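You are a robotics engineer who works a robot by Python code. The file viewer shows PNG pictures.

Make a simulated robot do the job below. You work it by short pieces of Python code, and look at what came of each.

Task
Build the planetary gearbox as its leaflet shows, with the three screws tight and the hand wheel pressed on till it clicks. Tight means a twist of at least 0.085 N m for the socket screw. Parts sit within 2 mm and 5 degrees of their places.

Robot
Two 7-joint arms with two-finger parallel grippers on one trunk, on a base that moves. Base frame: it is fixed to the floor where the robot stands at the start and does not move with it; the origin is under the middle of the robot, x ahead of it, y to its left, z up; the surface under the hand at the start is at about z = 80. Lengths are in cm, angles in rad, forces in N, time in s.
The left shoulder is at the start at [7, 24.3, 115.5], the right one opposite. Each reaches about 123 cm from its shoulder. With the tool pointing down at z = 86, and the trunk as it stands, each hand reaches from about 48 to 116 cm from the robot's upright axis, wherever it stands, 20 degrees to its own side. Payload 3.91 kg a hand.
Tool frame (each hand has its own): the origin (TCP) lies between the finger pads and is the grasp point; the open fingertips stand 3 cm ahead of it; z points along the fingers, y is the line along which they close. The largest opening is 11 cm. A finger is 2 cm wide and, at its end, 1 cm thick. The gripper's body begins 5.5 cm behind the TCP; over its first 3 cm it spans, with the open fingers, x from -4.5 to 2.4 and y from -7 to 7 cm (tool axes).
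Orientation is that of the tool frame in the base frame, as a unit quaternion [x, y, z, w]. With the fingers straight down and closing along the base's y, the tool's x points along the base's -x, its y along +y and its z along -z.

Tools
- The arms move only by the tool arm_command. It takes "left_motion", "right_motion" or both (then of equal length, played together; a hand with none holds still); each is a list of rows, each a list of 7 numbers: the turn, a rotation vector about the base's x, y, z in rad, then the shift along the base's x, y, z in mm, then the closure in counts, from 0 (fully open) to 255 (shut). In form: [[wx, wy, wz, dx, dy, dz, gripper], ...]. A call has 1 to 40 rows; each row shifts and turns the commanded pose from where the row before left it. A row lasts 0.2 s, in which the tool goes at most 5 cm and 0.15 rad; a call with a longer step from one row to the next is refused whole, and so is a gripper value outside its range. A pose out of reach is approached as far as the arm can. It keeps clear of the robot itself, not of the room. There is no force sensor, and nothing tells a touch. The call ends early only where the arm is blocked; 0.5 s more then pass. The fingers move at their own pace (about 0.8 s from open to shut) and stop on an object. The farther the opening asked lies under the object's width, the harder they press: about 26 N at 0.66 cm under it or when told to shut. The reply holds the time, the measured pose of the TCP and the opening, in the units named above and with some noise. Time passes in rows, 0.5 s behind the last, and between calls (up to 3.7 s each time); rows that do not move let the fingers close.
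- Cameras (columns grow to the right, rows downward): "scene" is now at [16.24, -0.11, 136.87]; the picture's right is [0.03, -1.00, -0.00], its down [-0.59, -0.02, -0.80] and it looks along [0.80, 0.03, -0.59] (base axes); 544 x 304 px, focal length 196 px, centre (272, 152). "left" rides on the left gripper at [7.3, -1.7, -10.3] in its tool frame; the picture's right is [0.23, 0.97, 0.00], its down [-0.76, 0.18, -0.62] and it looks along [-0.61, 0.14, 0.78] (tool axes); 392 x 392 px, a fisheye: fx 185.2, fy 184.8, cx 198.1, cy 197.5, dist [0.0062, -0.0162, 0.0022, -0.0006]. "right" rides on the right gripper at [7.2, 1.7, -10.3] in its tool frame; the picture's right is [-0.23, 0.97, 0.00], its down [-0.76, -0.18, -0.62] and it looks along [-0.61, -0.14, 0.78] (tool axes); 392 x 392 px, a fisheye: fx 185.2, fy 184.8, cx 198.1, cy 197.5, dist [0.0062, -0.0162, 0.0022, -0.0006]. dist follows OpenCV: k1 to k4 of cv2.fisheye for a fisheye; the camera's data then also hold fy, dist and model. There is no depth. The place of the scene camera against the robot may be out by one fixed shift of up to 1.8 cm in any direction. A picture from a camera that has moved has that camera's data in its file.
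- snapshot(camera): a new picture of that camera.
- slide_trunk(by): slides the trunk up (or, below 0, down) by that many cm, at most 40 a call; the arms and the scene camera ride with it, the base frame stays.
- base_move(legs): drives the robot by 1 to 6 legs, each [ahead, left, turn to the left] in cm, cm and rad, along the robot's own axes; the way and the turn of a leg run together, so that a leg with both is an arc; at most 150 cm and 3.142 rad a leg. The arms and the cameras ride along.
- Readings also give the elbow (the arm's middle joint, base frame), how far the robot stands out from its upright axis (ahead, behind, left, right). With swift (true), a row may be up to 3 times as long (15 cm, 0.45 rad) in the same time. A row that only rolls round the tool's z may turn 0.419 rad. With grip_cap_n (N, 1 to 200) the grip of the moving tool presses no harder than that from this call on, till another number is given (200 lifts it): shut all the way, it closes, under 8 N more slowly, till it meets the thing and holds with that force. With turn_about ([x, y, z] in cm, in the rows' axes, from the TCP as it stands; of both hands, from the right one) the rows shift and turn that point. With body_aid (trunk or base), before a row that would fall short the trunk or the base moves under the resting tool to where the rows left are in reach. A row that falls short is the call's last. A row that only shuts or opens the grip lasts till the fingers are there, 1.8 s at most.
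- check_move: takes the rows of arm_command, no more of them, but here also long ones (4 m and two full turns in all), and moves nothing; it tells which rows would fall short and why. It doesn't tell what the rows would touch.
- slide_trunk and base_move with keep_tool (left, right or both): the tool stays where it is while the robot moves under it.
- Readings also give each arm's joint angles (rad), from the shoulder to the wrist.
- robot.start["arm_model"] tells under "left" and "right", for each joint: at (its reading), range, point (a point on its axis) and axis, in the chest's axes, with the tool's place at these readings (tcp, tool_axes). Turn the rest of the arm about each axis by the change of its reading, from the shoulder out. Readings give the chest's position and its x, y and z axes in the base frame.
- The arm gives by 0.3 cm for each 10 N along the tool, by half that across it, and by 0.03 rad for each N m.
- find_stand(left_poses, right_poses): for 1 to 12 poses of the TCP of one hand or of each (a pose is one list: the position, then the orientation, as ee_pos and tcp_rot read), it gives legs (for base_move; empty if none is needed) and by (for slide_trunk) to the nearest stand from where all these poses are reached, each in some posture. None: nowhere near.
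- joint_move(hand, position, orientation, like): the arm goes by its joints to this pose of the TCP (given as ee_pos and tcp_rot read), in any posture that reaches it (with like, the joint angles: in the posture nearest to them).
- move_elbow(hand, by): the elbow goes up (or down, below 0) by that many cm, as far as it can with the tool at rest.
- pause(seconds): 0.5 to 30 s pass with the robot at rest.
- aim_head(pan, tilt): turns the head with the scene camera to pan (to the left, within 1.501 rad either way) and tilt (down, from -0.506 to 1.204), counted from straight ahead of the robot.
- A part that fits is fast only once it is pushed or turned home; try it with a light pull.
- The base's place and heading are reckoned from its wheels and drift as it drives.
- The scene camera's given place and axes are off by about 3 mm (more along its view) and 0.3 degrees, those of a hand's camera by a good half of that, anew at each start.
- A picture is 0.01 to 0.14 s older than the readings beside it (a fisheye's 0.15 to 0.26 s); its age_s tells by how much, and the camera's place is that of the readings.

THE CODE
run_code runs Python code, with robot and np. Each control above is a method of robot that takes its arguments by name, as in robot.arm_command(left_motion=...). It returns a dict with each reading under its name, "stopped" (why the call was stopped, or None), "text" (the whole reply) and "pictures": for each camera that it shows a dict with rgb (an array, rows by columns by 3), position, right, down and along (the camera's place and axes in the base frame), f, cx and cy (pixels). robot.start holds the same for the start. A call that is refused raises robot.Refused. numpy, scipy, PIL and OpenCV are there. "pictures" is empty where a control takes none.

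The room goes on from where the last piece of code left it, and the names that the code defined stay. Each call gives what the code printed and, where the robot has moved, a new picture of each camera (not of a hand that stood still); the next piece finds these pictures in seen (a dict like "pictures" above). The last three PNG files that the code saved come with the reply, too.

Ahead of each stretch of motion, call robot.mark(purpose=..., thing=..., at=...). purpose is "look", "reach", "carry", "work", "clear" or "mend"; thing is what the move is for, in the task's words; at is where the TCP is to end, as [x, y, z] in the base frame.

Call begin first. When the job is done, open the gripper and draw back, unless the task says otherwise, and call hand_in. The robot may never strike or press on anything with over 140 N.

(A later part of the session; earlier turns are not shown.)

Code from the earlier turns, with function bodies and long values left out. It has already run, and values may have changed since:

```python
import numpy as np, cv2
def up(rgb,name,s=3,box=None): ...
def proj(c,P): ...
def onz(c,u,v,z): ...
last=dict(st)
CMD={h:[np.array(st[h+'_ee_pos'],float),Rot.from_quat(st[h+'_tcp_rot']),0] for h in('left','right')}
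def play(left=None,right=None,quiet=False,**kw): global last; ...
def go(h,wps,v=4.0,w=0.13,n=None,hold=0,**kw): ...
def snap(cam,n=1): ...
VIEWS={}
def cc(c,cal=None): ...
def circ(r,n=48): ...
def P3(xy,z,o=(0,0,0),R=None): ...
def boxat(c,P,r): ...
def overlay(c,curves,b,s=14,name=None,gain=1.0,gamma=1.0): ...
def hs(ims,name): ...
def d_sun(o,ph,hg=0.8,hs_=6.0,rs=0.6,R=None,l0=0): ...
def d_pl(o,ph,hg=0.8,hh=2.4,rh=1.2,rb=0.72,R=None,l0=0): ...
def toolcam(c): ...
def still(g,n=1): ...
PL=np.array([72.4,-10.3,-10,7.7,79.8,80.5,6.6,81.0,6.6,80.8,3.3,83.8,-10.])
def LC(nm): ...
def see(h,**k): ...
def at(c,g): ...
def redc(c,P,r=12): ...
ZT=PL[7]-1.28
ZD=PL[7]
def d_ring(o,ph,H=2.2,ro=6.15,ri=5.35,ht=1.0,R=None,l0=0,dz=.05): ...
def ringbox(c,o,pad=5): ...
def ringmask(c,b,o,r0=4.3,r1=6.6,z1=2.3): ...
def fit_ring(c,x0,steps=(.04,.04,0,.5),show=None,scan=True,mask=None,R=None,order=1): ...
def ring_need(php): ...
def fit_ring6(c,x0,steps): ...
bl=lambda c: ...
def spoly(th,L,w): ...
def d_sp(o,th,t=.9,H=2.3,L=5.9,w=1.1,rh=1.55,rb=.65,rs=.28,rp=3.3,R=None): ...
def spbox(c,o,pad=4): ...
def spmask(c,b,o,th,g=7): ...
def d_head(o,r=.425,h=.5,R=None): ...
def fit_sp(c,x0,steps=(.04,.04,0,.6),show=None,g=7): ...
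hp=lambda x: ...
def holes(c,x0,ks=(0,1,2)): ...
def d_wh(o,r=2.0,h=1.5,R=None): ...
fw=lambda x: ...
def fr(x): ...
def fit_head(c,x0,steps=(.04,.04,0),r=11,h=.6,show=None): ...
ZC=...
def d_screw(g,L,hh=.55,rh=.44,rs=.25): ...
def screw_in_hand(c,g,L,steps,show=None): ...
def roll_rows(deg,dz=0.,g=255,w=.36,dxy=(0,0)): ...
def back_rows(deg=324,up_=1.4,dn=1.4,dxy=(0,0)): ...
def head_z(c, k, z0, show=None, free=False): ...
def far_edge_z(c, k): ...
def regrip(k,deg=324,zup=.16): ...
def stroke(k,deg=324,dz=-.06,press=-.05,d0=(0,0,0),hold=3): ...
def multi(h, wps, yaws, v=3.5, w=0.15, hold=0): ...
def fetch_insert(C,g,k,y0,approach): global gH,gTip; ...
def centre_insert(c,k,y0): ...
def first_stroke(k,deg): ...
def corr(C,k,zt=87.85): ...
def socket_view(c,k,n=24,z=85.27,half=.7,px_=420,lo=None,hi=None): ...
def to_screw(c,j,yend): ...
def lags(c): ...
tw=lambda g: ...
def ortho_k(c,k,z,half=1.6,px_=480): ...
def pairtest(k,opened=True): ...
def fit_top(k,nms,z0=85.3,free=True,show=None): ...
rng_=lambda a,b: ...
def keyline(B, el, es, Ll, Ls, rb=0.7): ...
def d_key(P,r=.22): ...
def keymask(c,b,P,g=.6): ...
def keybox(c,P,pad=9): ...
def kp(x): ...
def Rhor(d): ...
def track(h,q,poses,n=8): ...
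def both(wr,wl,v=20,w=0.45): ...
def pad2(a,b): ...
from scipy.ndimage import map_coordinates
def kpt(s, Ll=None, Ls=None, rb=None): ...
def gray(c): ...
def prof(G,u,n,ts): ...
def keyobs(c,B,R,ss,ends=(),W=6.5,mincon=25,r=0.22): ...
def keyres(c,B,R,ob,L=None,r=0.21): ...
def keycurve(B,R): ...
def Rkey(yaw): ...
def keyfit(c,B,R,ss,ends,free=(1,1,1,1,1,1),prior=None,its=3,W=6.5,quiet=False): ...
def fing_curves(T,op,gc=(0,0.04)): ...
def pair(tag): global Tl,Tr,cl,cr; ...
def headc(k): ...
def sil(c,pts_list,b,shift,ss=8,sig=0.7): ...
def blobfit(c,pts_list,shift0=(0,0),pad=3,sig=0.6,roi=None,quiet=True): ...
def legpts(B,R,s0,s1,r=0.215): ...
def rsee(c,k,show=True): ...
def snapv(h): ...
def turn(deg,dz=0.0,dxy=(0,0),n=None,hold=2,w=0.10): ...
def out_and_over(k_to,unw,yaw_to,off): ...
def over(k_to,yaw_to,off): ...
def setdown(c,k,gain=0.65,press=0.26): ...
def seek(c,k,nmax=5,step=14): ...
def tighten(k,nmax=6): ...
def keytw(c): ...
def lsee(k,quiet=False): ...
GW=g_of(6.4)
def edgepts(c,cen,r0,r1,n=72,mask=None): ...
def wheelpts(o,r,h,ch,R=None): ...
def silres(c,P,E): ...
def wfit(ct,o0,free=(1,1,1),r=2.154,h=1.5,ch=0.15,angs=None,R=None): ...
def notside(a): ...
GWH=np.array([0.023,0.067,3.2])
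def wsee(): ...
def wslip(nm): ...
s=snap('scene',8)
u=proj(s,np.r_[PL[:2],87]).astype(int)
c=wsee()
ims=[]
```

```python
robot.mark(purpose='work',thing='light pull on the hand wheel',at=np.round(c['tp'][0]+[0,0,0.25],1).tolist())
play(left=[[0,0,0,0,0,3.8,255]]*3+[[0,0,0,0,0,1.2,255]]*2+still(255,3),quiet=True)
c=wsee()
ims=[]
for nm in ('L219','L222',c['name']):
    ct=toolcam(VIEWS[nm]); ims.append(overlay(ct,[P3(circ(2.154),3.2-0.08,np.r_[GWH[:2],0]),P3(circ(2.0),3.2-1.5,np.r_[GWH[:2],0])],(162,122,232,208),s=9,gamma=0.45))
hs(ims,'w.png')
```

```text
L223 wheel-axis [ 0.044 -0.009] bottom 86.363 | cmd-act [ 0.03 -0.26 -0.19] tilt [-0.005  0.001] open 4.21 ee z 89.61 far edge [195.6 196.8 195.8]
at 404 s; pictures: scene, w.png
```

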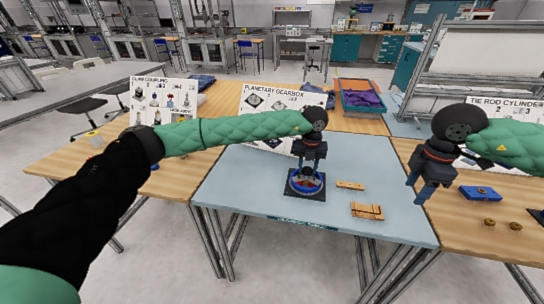

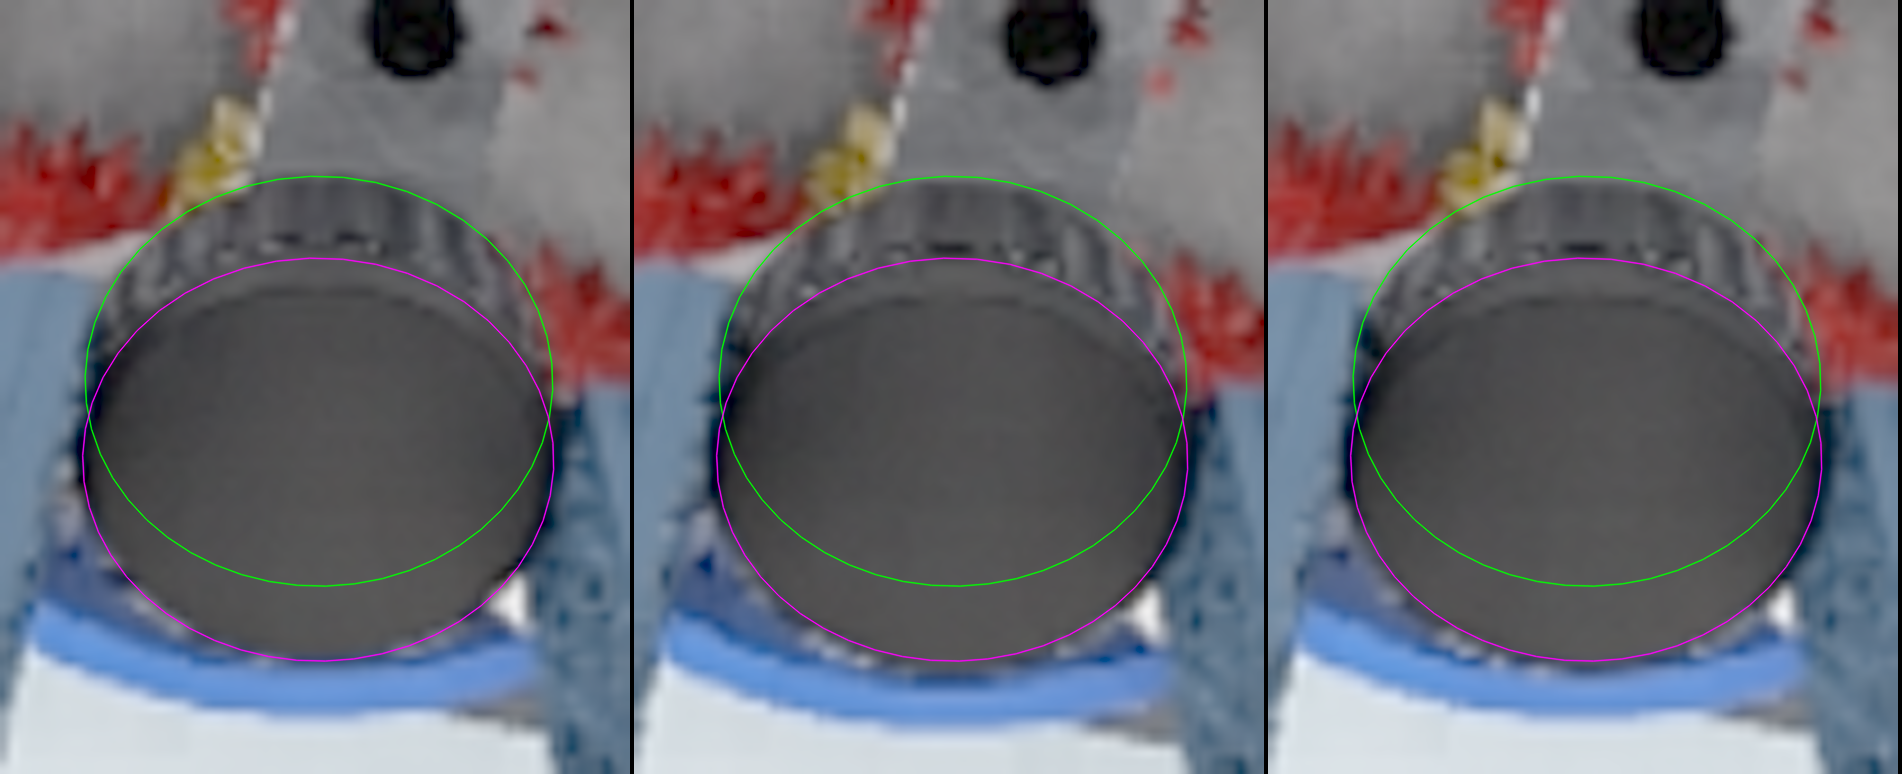

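```python
S0=snap('scene',12)
play(left=[[0,0,0,0,0,1.5,255]]*2+still(255,3),quiet=True)
c=wsee(); S1=snap('scene',12)
def rect(c,cen,z,half=3.2,n=520):
    g=np.linspace(-half,half,n); X,Y=np.meshgrid(g,g); P=np.stack([cen[0]-Y,cen[1]-X,np.full_like(X,z)],-1).reshape(-1,3)
    uv=proj(c,P).reshape(n,n,2).astype(np.float32)
    im=cv2.remap(np.asarray(c['rgb'],np.float32),uv[...,0],uv[...,1],cv2.INTER_CUBIC)
    return np.clip(255*(np.clip(im,0,255)/255)**0.7,0,255).astype(np.uint8)
ims=[]
for nm in ('L219','L223',c['name']):
    im=rect(LC(nm),PL[:2]+[1.5,0.8],83.0,half=2.2).copy()
    for q in range(0,520,52): im[q,:,1]=200; im[:,q,1]=200
    ims.append(im)
hs(ims,'w.png')
u=proj(S0,np.r_[PL[:2],85]).astype(int); bb=(u[0]-14,u[1]-14,u[0]+14,u[1]+14)
hs([overlay(S,[],bb,s=24) for S in (S0,S1)],'s.png')
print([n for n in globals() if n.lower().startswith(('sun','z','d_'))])
```

```text
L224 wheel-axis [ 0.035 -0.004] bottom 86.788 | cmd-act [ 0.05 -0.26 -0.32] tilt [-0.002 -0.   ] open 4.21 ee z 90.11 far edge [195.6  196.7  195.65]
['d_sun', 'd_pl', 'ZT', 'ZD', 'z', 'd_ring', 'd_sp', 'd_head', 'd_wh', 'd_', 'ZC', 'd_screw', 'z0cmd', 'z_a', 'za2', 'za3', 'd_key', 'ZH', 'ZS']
at 405 s; pictures: scene, left, w.png, s.png
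```

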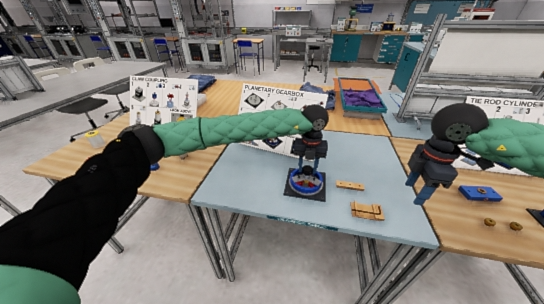

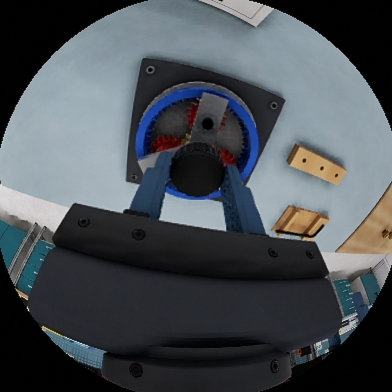

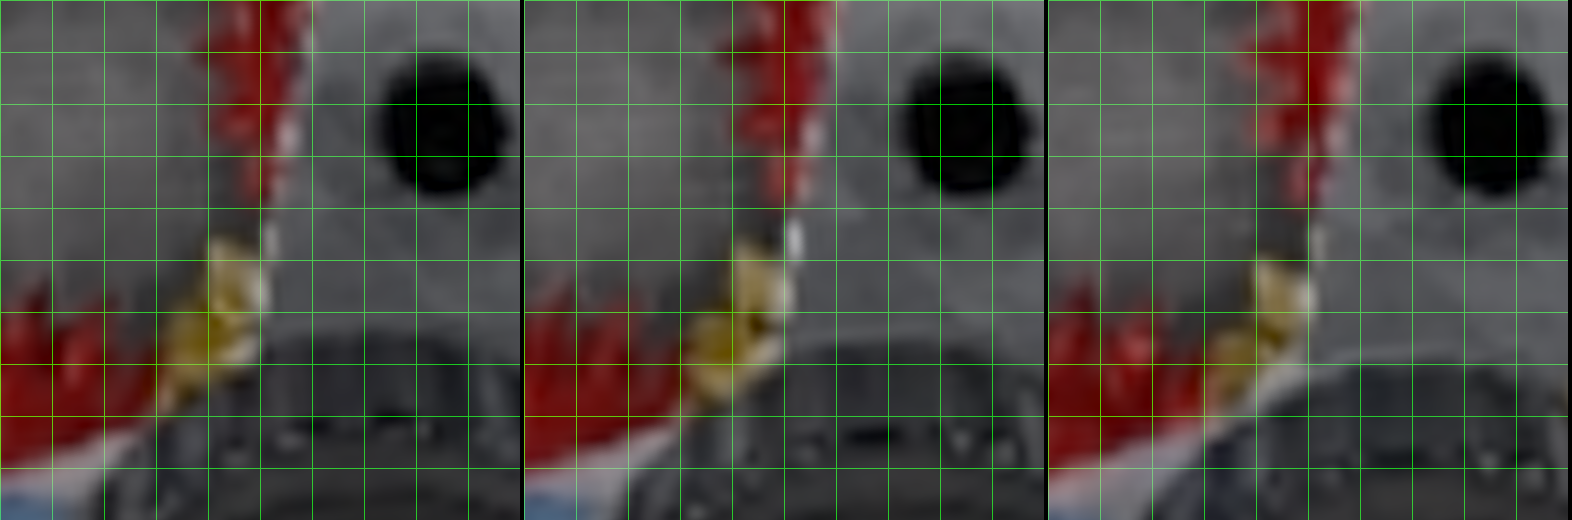

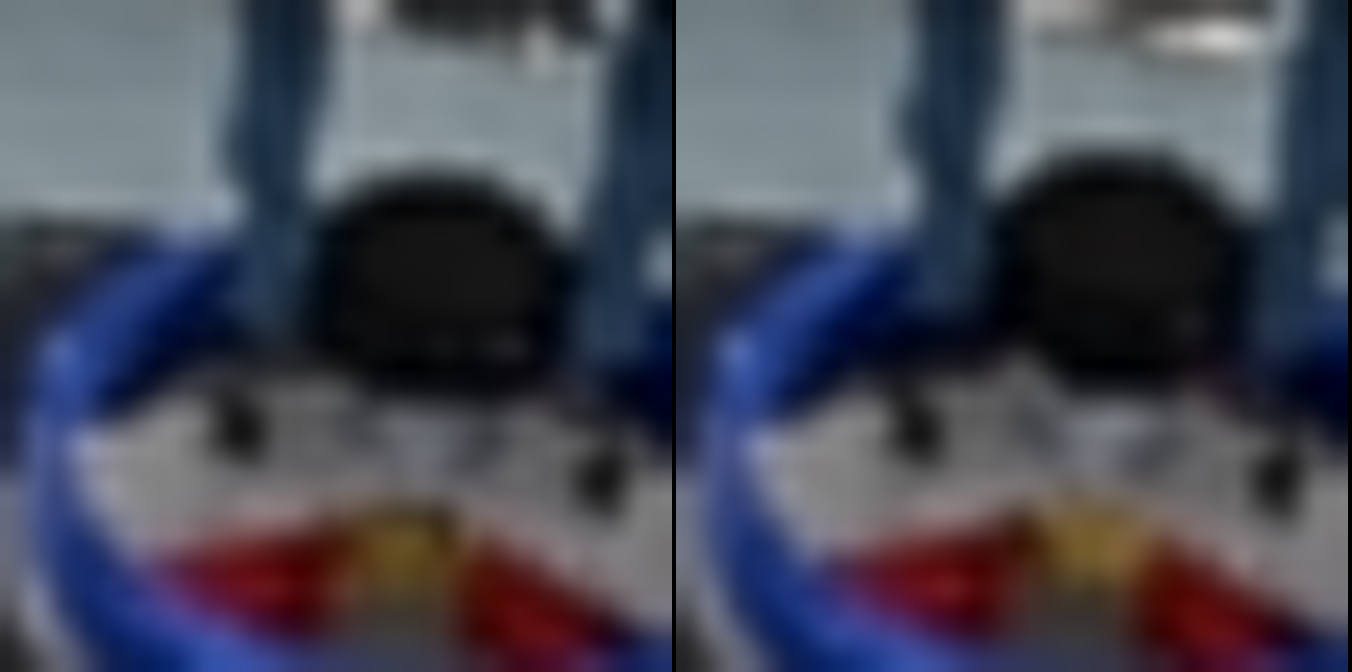

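```python
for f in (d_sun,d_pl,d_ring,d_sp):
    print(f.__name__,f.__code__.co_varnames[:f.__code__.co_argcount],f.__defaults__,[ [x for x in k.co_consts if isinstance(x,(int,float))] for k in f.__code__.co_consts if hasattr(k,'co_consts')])
print(ZD,ZC)
ims=[]
for nm in ('R4','R5','R7','R9'):
    ims.append(cv2.resize(np.clip(np.asarray(VIEWS[nm]['rgb']),0,255).astype(np.uint8)[100:240,130:270],None,fx=3.5,fy=3.5,interpolation=cv2.INTER_CUBIC))
hs(ims,'w.png')
up(VIEWS['RK9']['rgb'],'r.png',12,box=(110,105,180,180))
```

```text
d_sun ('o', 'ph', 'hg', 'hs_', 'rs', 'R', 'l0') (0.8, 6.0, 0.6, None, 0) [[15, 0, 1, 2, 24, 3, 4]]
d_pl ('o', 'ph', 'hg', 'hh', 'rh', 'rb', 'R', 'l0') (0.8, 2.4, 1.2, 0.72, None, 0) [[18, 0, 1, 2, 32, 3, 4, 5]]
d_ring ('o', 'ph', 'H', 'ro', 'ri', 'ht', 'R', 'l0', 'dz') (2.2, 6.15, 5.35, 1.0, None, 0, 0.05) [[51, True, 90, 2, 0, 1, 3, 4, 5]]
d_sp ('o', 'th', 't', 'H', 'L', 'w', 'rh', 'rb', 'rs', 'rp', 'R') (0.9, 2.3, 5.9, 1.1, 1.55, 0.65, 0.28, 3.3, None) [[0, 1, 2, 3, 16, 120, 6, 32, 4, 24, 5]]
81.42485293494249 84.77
at 405 s; pictures: w.png, r.png
```

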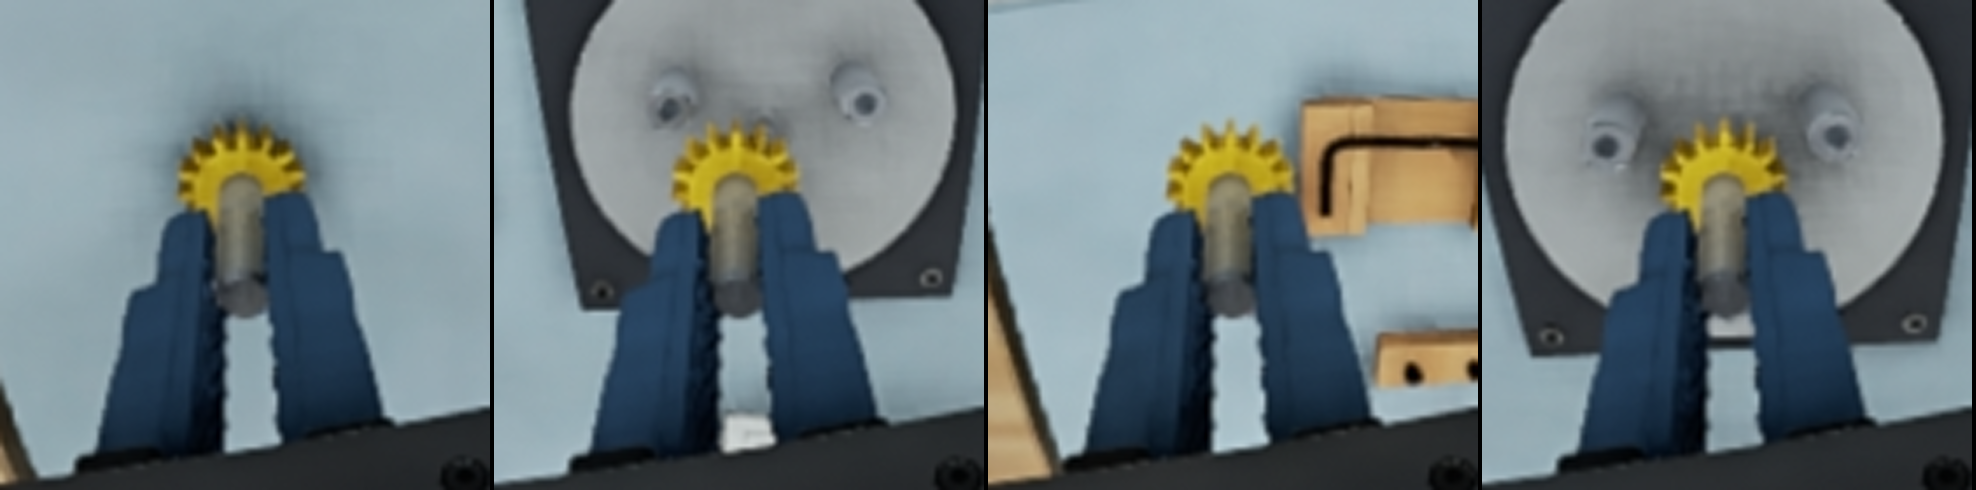

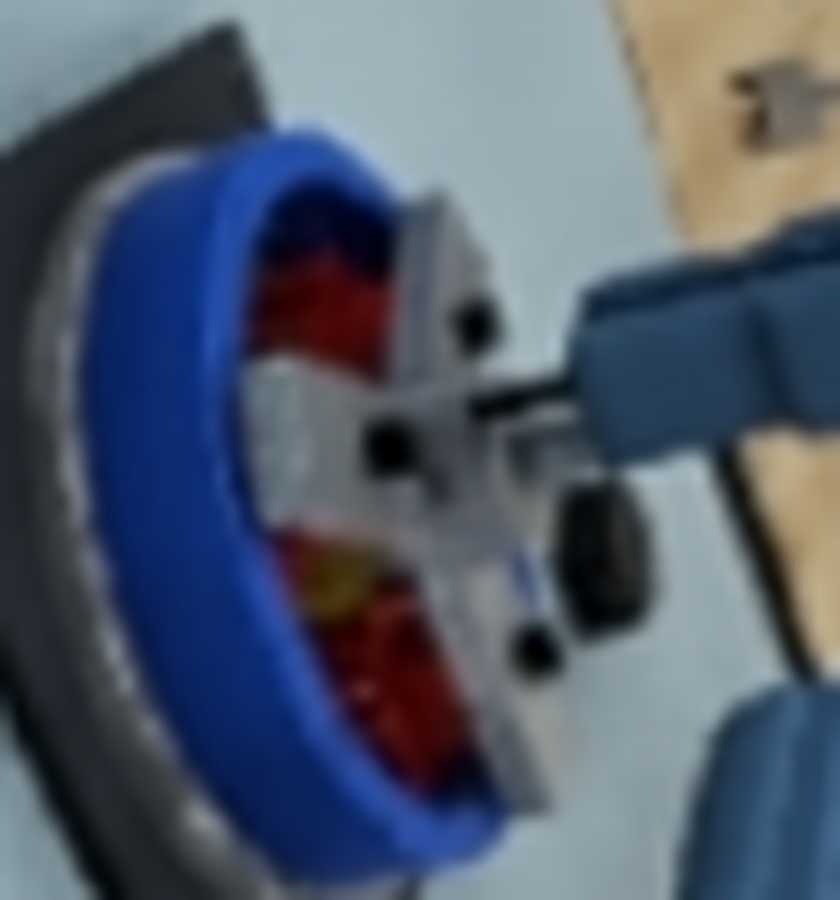

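```python
def yel(im):
    im=im.astype(float); return np.clip(np.minimum(im[...,0],im[...,1])-im[...,2]-10,0,None)
def sun_top(nm):
    im=rect(LC(nm),PL[:2]+[1.5,0.8],82.3,half=2.2); Y=yel(im)[120:420,150:300]; p=Y.sum(1); p/=p.max()
    return round(float(np.interp(0.25,np.maximum.accumulate(p),np.arange(len(p))))+120,1)
for nm in ('L216','L217','L218','L219','L220','L221','L222','L223','L224'): print(nm,sun_top(nm),end='; ')
print()
robot.mark(purpose='work',thing='press the hand wheel and sun gear home',at=np.round(np.r_[PL[:2],89.4],1).tolist())
play(left=[[0,0,0,0,0,-1.6,255]]*4+still(255,2),quiet=True); c=wsee(); print(sun_top(c['name']))
if c['w'][2]<86.35:
    play(left=[[0,0,0,0,0,-3.0,255]]*3+still(255,2),quiet=True); c=wsee(); print(sun_top(c['name']))
```

```text
L216 294.8; L217 278.5; L218 301.0; L219 294.5; L220 298.7; L221 290.2; L222 285.6; L223 292.8; L224 299.8; 
L225 wheel-axis [0.044 0.005] bottom 86.191 | cmd-act [ 0.04 -0.28 -0.36] tilt [-0.003 -0.001] open 4.21 ee z 89.40 far edge [195.6  197.65 197.55]
286.2
L226 wheel-axis [0.045 0.003] bottom 86.186 | cmd-act [ 0.04 -0.27 -1.25] tilt [-0.003 -0.001] open 4.21 ee z 89.39 far edge [197.8  197.65 195.7 ]
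282.1
at 407 s; pictures: scene, left
```

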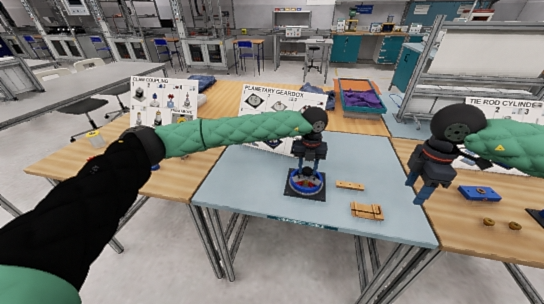

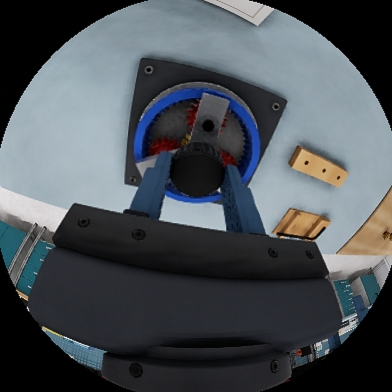

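```python
S2=snap('scene',16)
ims=[]
for nm in ('L217','L218','L224','L226'):
    im=rect(LC(nm),PL[:2]+[1.2,1.0],82.3,half=1.6,n=480).copy()
    for q in range(0,480,60): im[q,:,1]=200
    ims.append(im)
hs(ims,'w.png')
u=proj(S0,np.r_[PL[:2],85]).astype(int); bb=(u[0]-10,u[1]-13,u[0]+16,u[1]+14)
hs([overlay(S,[],bb,s=22) for S in (S2,S0,S1)],'s.png')
for n_,S in (('seat',S2),('+0.17',S0),('+0.6',S1)):
    I=np.asarray(S['rgb'],float)[u[1]+5:u[1]+14,u[0]+1:u[0]+5]
    print(n_,'lum',np.round(I.mean((1,2))),'yel',np.round((np.minimum(I[...,0],I[...,1])-I[...,2]).mean(1)))
    I=np.asarray(S['rgb'],float)[u[1]-11:u[1]-3,u[0]+3:u[0]+7]; print('   wheel top',np.round(I.mean((1,2))))
    I=np.asarray(S['rgb'],float)[u[1]+14:u[1]+24,u[0]-2:u[0]+4]; print('   ring',np.round(I.mean((1,2))))
```

```text
seat lum [97. 94. 69. 65. 57. 56. 55. 59. 64.] yel [ -7.   1.  19.  36.  39.  27.  11.  -2. -22.]
   wheel top [137. 137. 139. 143.  89.  29.  17.  20.]
   ring [ 80.  89.  71.  56.  52.  70. 113.  99.  48.  30.]
+0.17 lum [102.  99.  62.  62.  61.  59.  54.  59.  65.] yel [ -6.   1.  17.  33.  36.  23.   9.  -1. -18.]
   wheel top [141. 140. 143. 141.  65.  16.  20.  21.]
   ring [ 79.  85.  71.  57.  52.  62.  97. 100.  49.  28.]
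+0.6 lum [105. 104.  90.  79.  73.  56.  51.  55.  60.] yel [ -5.   7.  27.  41.  35.  19.   6.  -3. -21.]
   wheel top [133. 138. 142.  70.  18.  18.  20.  21.]
   ring [ 78.  88.  73.  58.  52.  62.  97. 102.  51.  27.]
at 407 s; pictures: w.png, s.png
```

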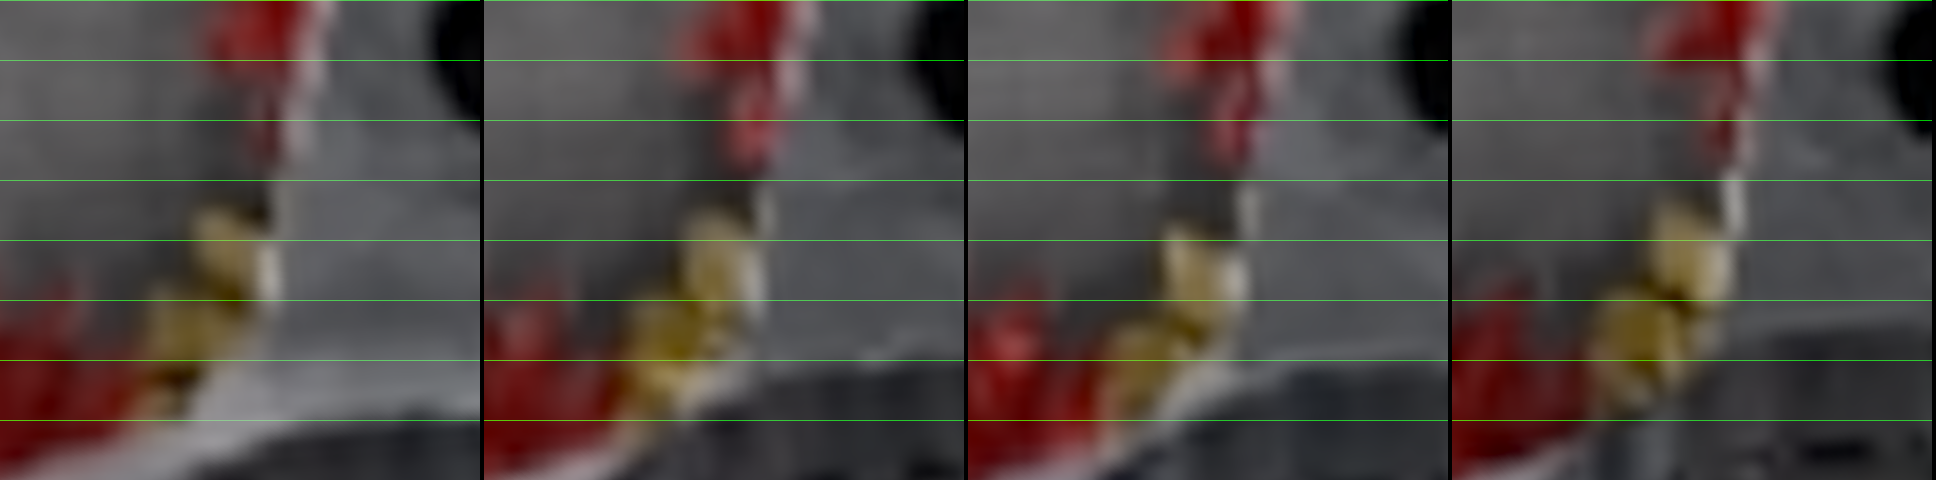

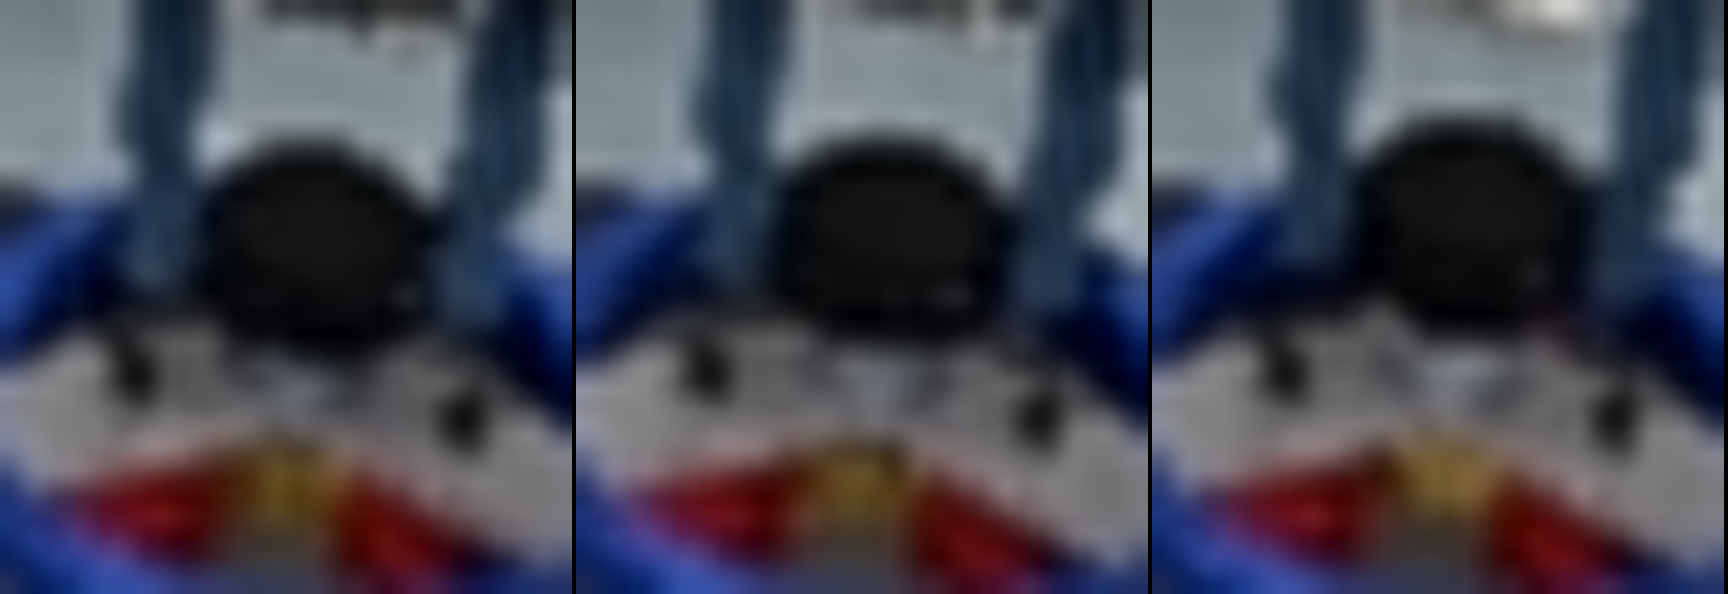

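```python
p=CMD['left'][0]
robot.mark(purpose='clear',thing='hand wheel',at=[72.7,-10.3,95.0])
play(left=[[0,0,0,0,0,4.2,255]]*2+still(GW,3),quiet=True)
print(last['left_opening'])
if last['left_opening']>5.5:
    p=CMD['left'][0]
    go('left',[(p+[0,0,6],CMD['left'][1],60)],v=2,hold=3)
    c=see('left',pins=False)
    ov=[P3(circ(2.154),86.4,np.r_[PL[:2],0]),P3(circ(2.0),87.83,np.r_[PL[:2],0]),P3(circ(6.15,90),ZD+2.2,np.r_[PL[:2],0])]+headc(0)+headc(1)+headc(2)
    bq=(135,60,275,200)
    hs([overlay(c,[],bq,s=7,gamma=0.7),overlay(c,ov,bq,s=7,gamma=0.7)],'l.png')
    s=snap('scene',12); u=proj(s,np.r_[PL[:2],85]).astype(int); up(s['rgb'],'s.png',14,box=(u[0]-30,u[1]-28,u[0]+34,u[1]+28))
```

```text
6.39
left pos [ 72.88 -10.34  95.39] err [0.088 0.125 0.419] roterr [ 0.007  0.008 -0.005] open 8.4 q [ 1.459  0.325 -1.443  1.721 -1.663  1.677  1.243]
t 409.9 stopped None
locate L227 d [ 0.036  0.056 -0.117] [ 0.976 -0.216  2.609] n 77 2 rms 0.077 tcp [ 72.917 -10.287  95.299] tilt [0.004 0.008] yaw 171.8
at 410 s; pictures: scene, left, l.png, s.png
```

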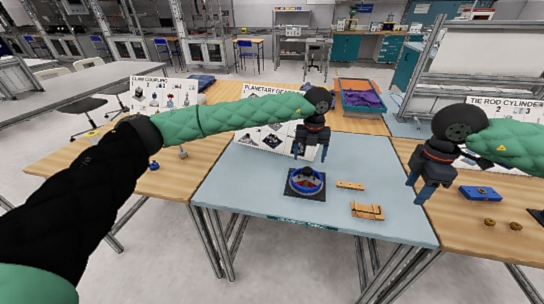

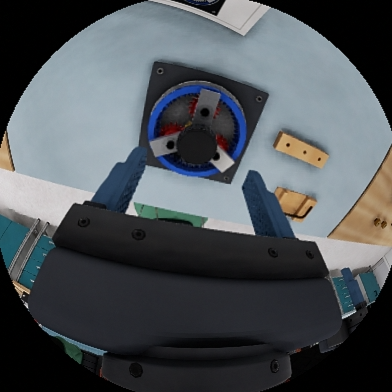

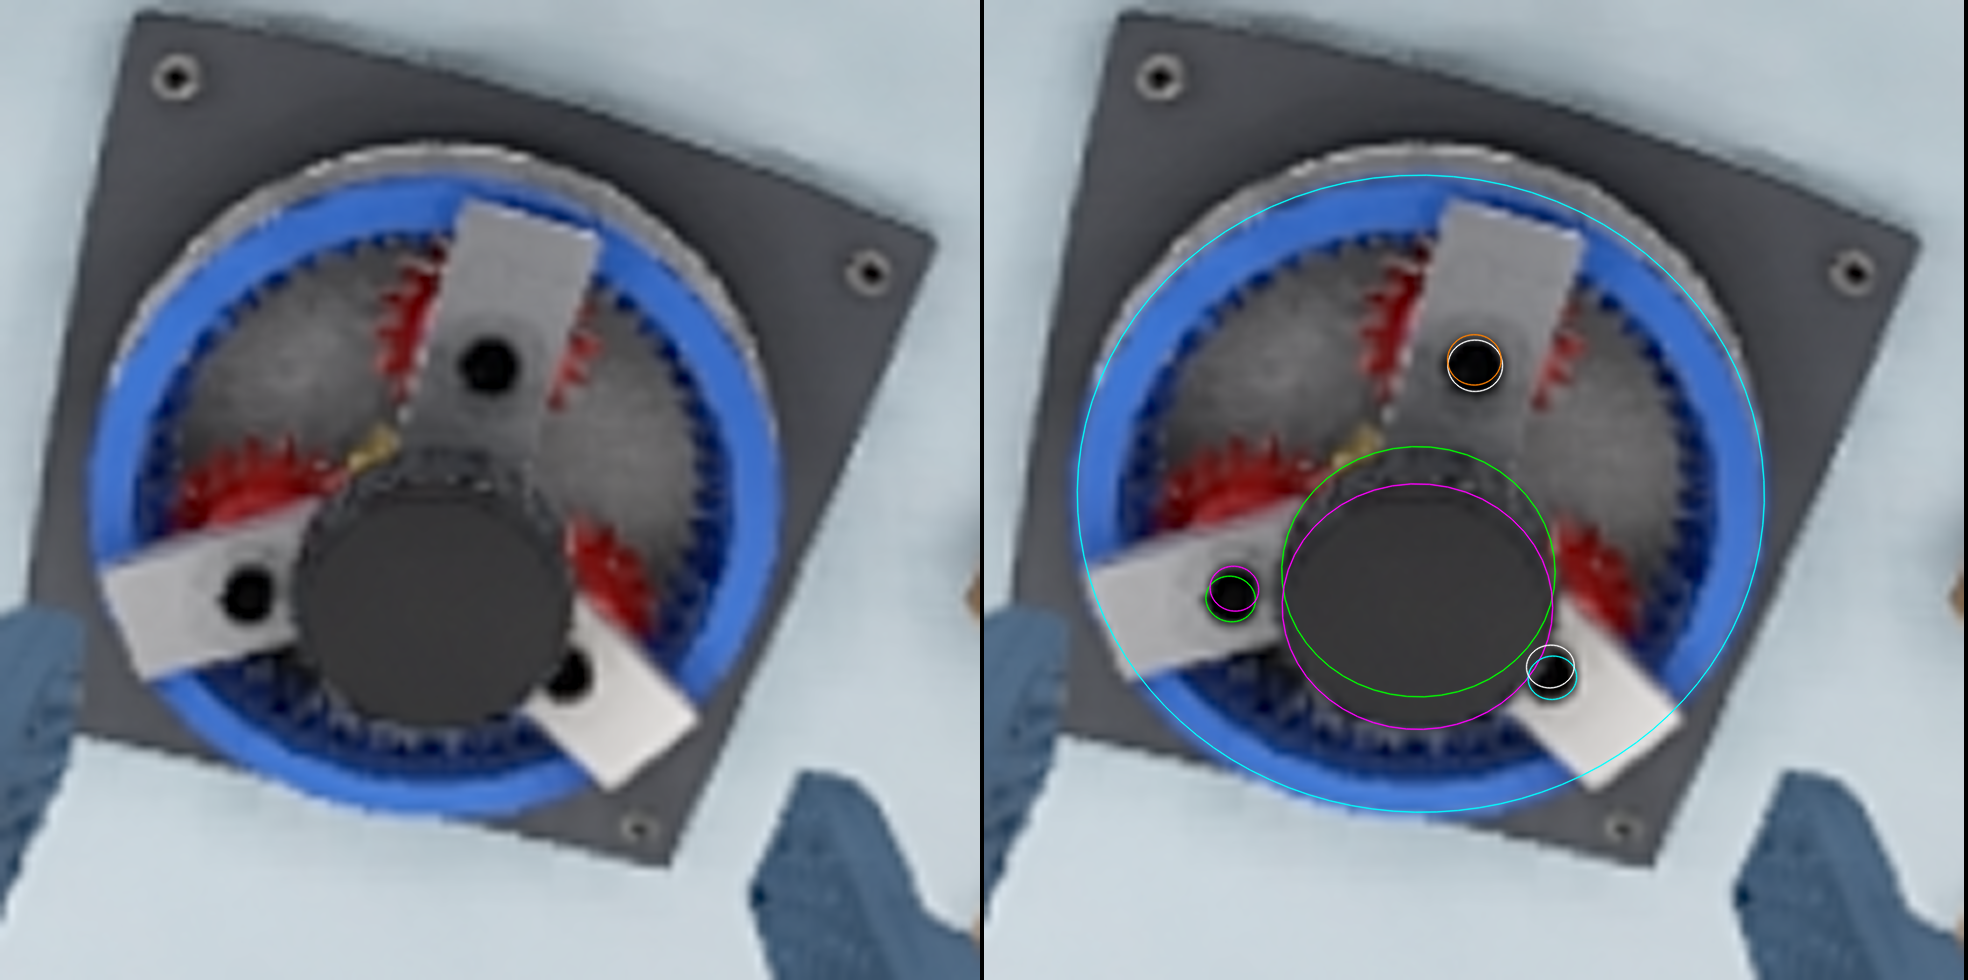

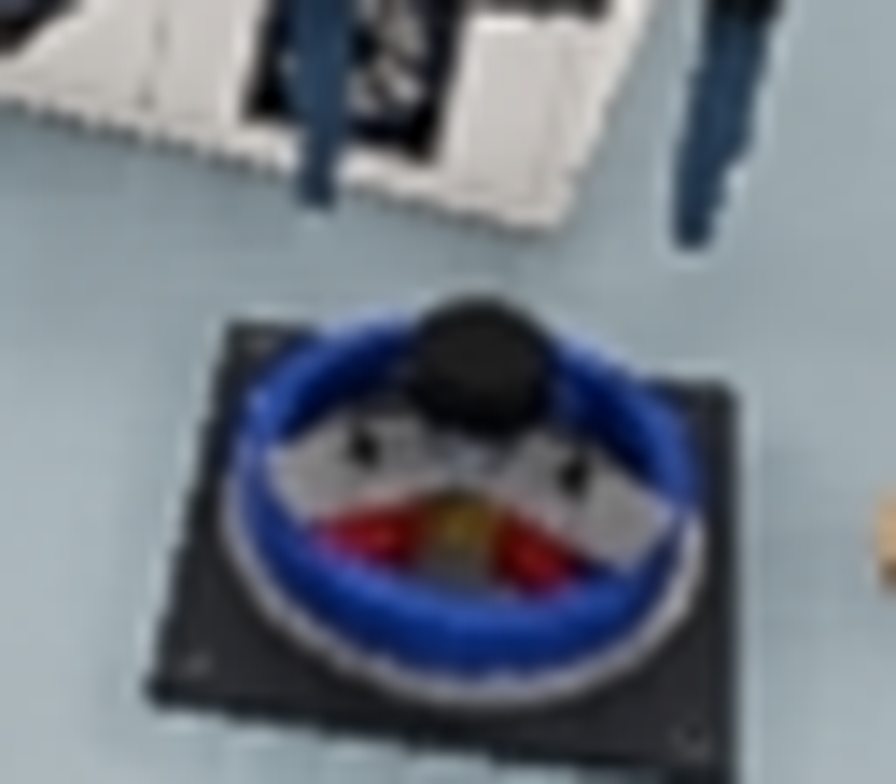

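```python
robot.mark(purpose='clear',thing='planetary gearbox',at=[62,8,102])
go('left',[(np.array([62,8,102.]),CMD['left'][1],0)],v=3.5,hold=2)
s=snap('scene',8); up(s['rgb'],'s.png',3)
s0=robot.start['pictures']['scene']
hs([cv2.resize(np.clip(np.asarray(x['rgb']),0,255).astype(np.uint8)[120:240,100:430],None,fx=3,fy=3,interpolation=cv2.INTER_CUBIC) for x in (s0,s)],'cmp.png')
```

```text
left pos [ 61.87   8.09 102.26] err [-0.13  0.09  0.26] roterr [ 0.     0.004 -0.003] open 10.99 q [ 1.497  0.703 -1.354  2.138 -1.531  1.742  1.288]
t 412.1 stopped None
at 412 s; pictures: scene, left, s.png, cmp.png
```

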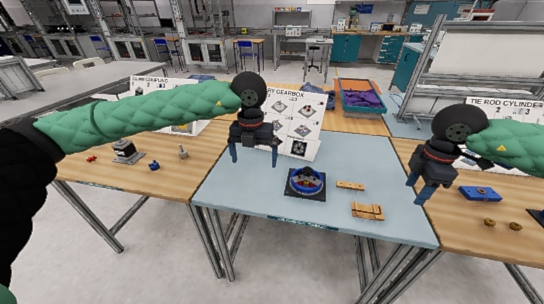

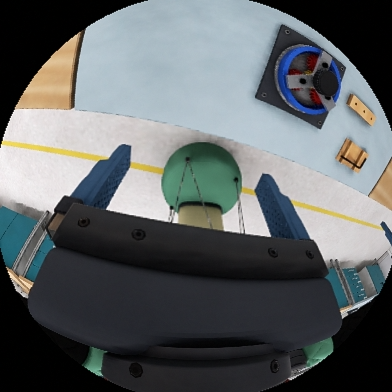

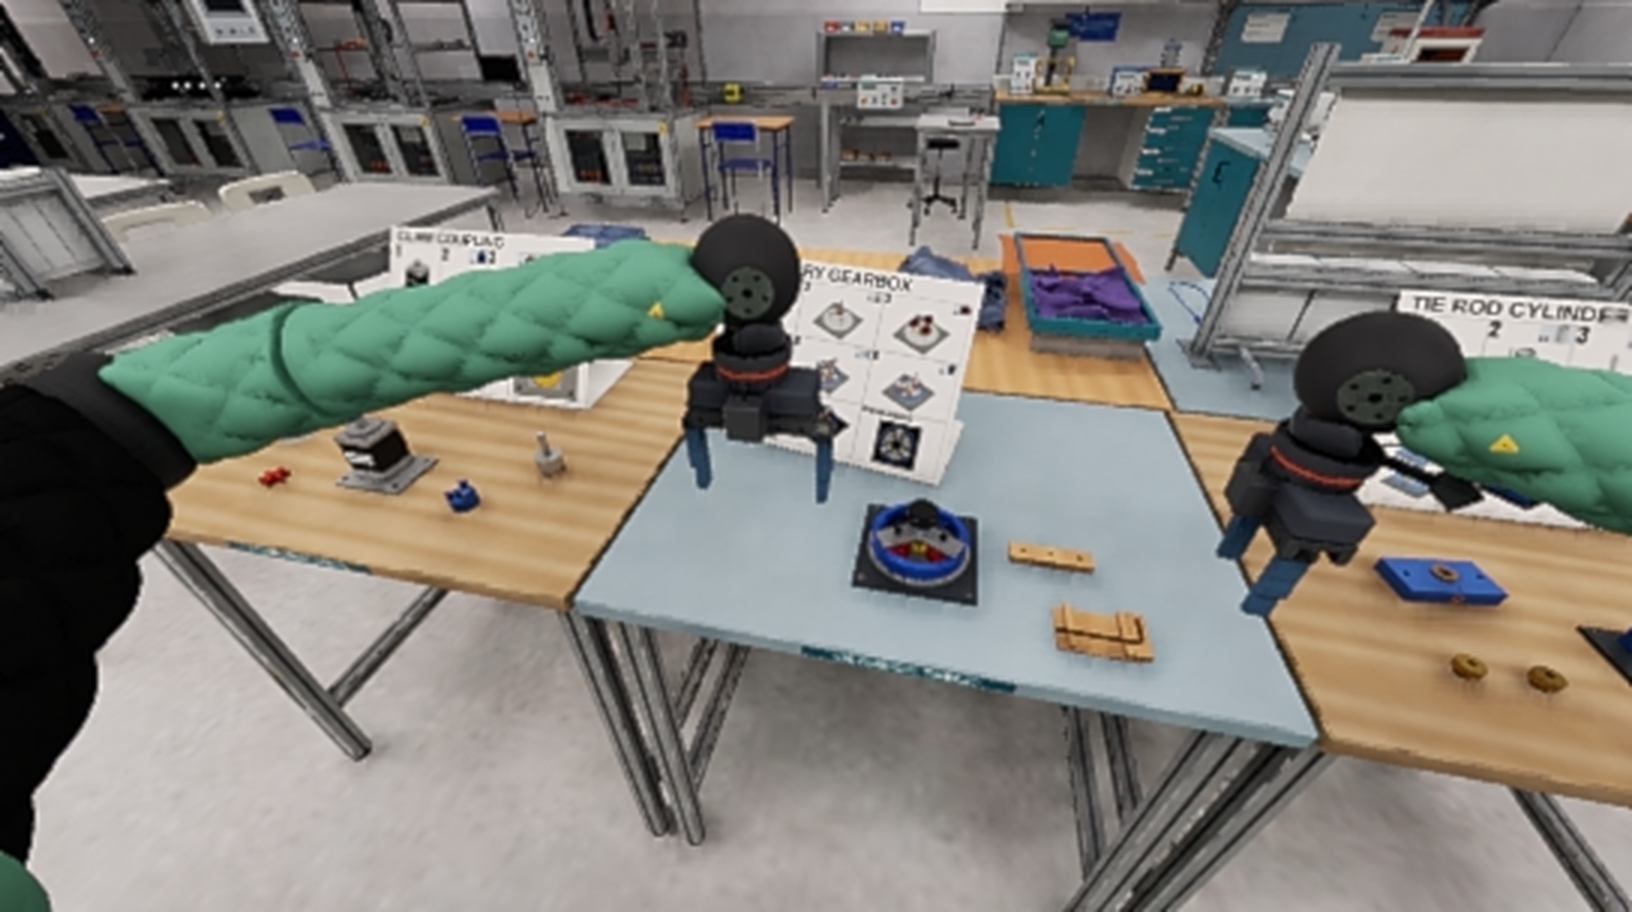

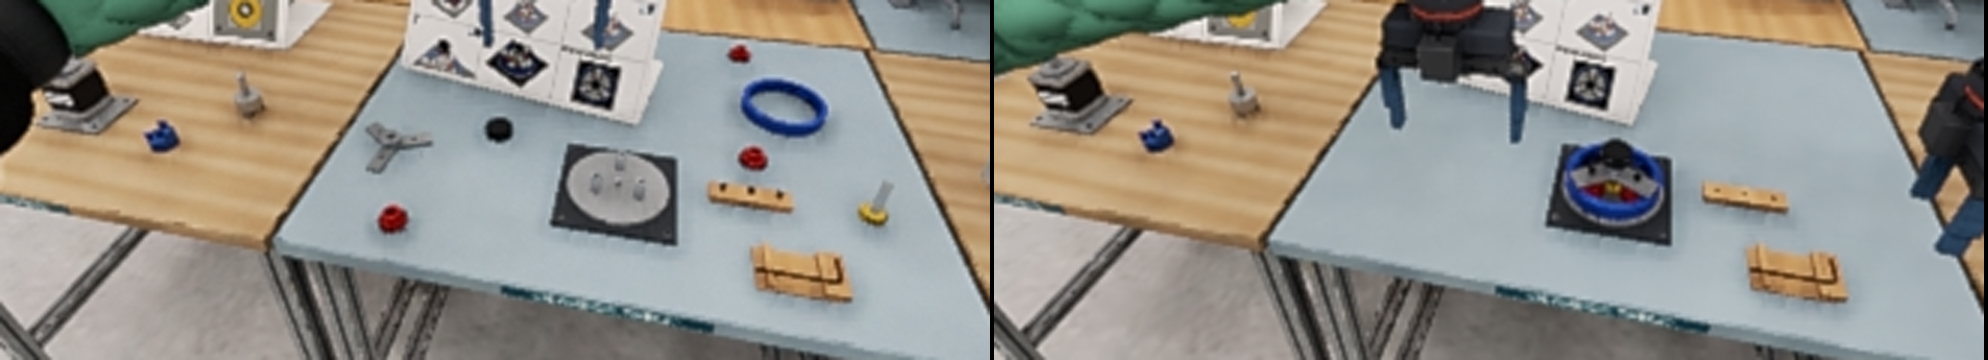

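```python
s0=robot.start['pictures']['scene']; base=onz(s0,1303/3,541/3,ZT); print(base)
ims=[]
for cq in (cc(VIEWS['LK11']),cc(VIEWS['RK14']),cc(snapv('right')),cc(VIEWS['L227'])):
    cv=[P3(circ(2.0),ZT,np.r_[base[:2],0]),P3(circ(2.0),ZT+7,np.r_[base[:2],0])]
    u=proj(cq,base+[0,0,3]); print(np.round(u))
    if 20<u[0]<375 and 20<u[1]<375: ims.append(overlay(cq,cv,boxat(cq,base+[0,0,3],30),s=8))
ims.append(overlay(s0,cv,(405,145,465,205),s=8))
hs(ims,'g.png')
```

```text
[ 75.536 -63.912  80.145]
[390.  99.]
[-29.  38.]
[22. 63.]
[408. 171.]
at 412 s; pictures: g.png
```

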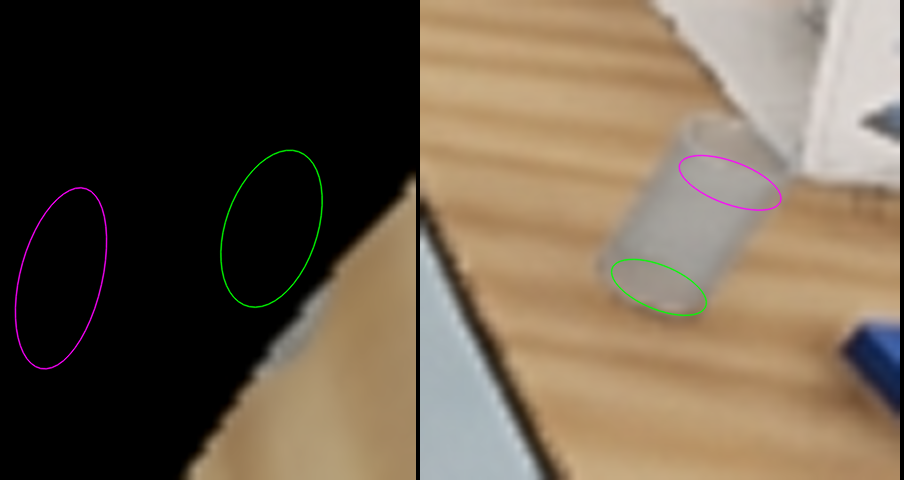

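Request:
hand_in()

```text
Handed in.
```

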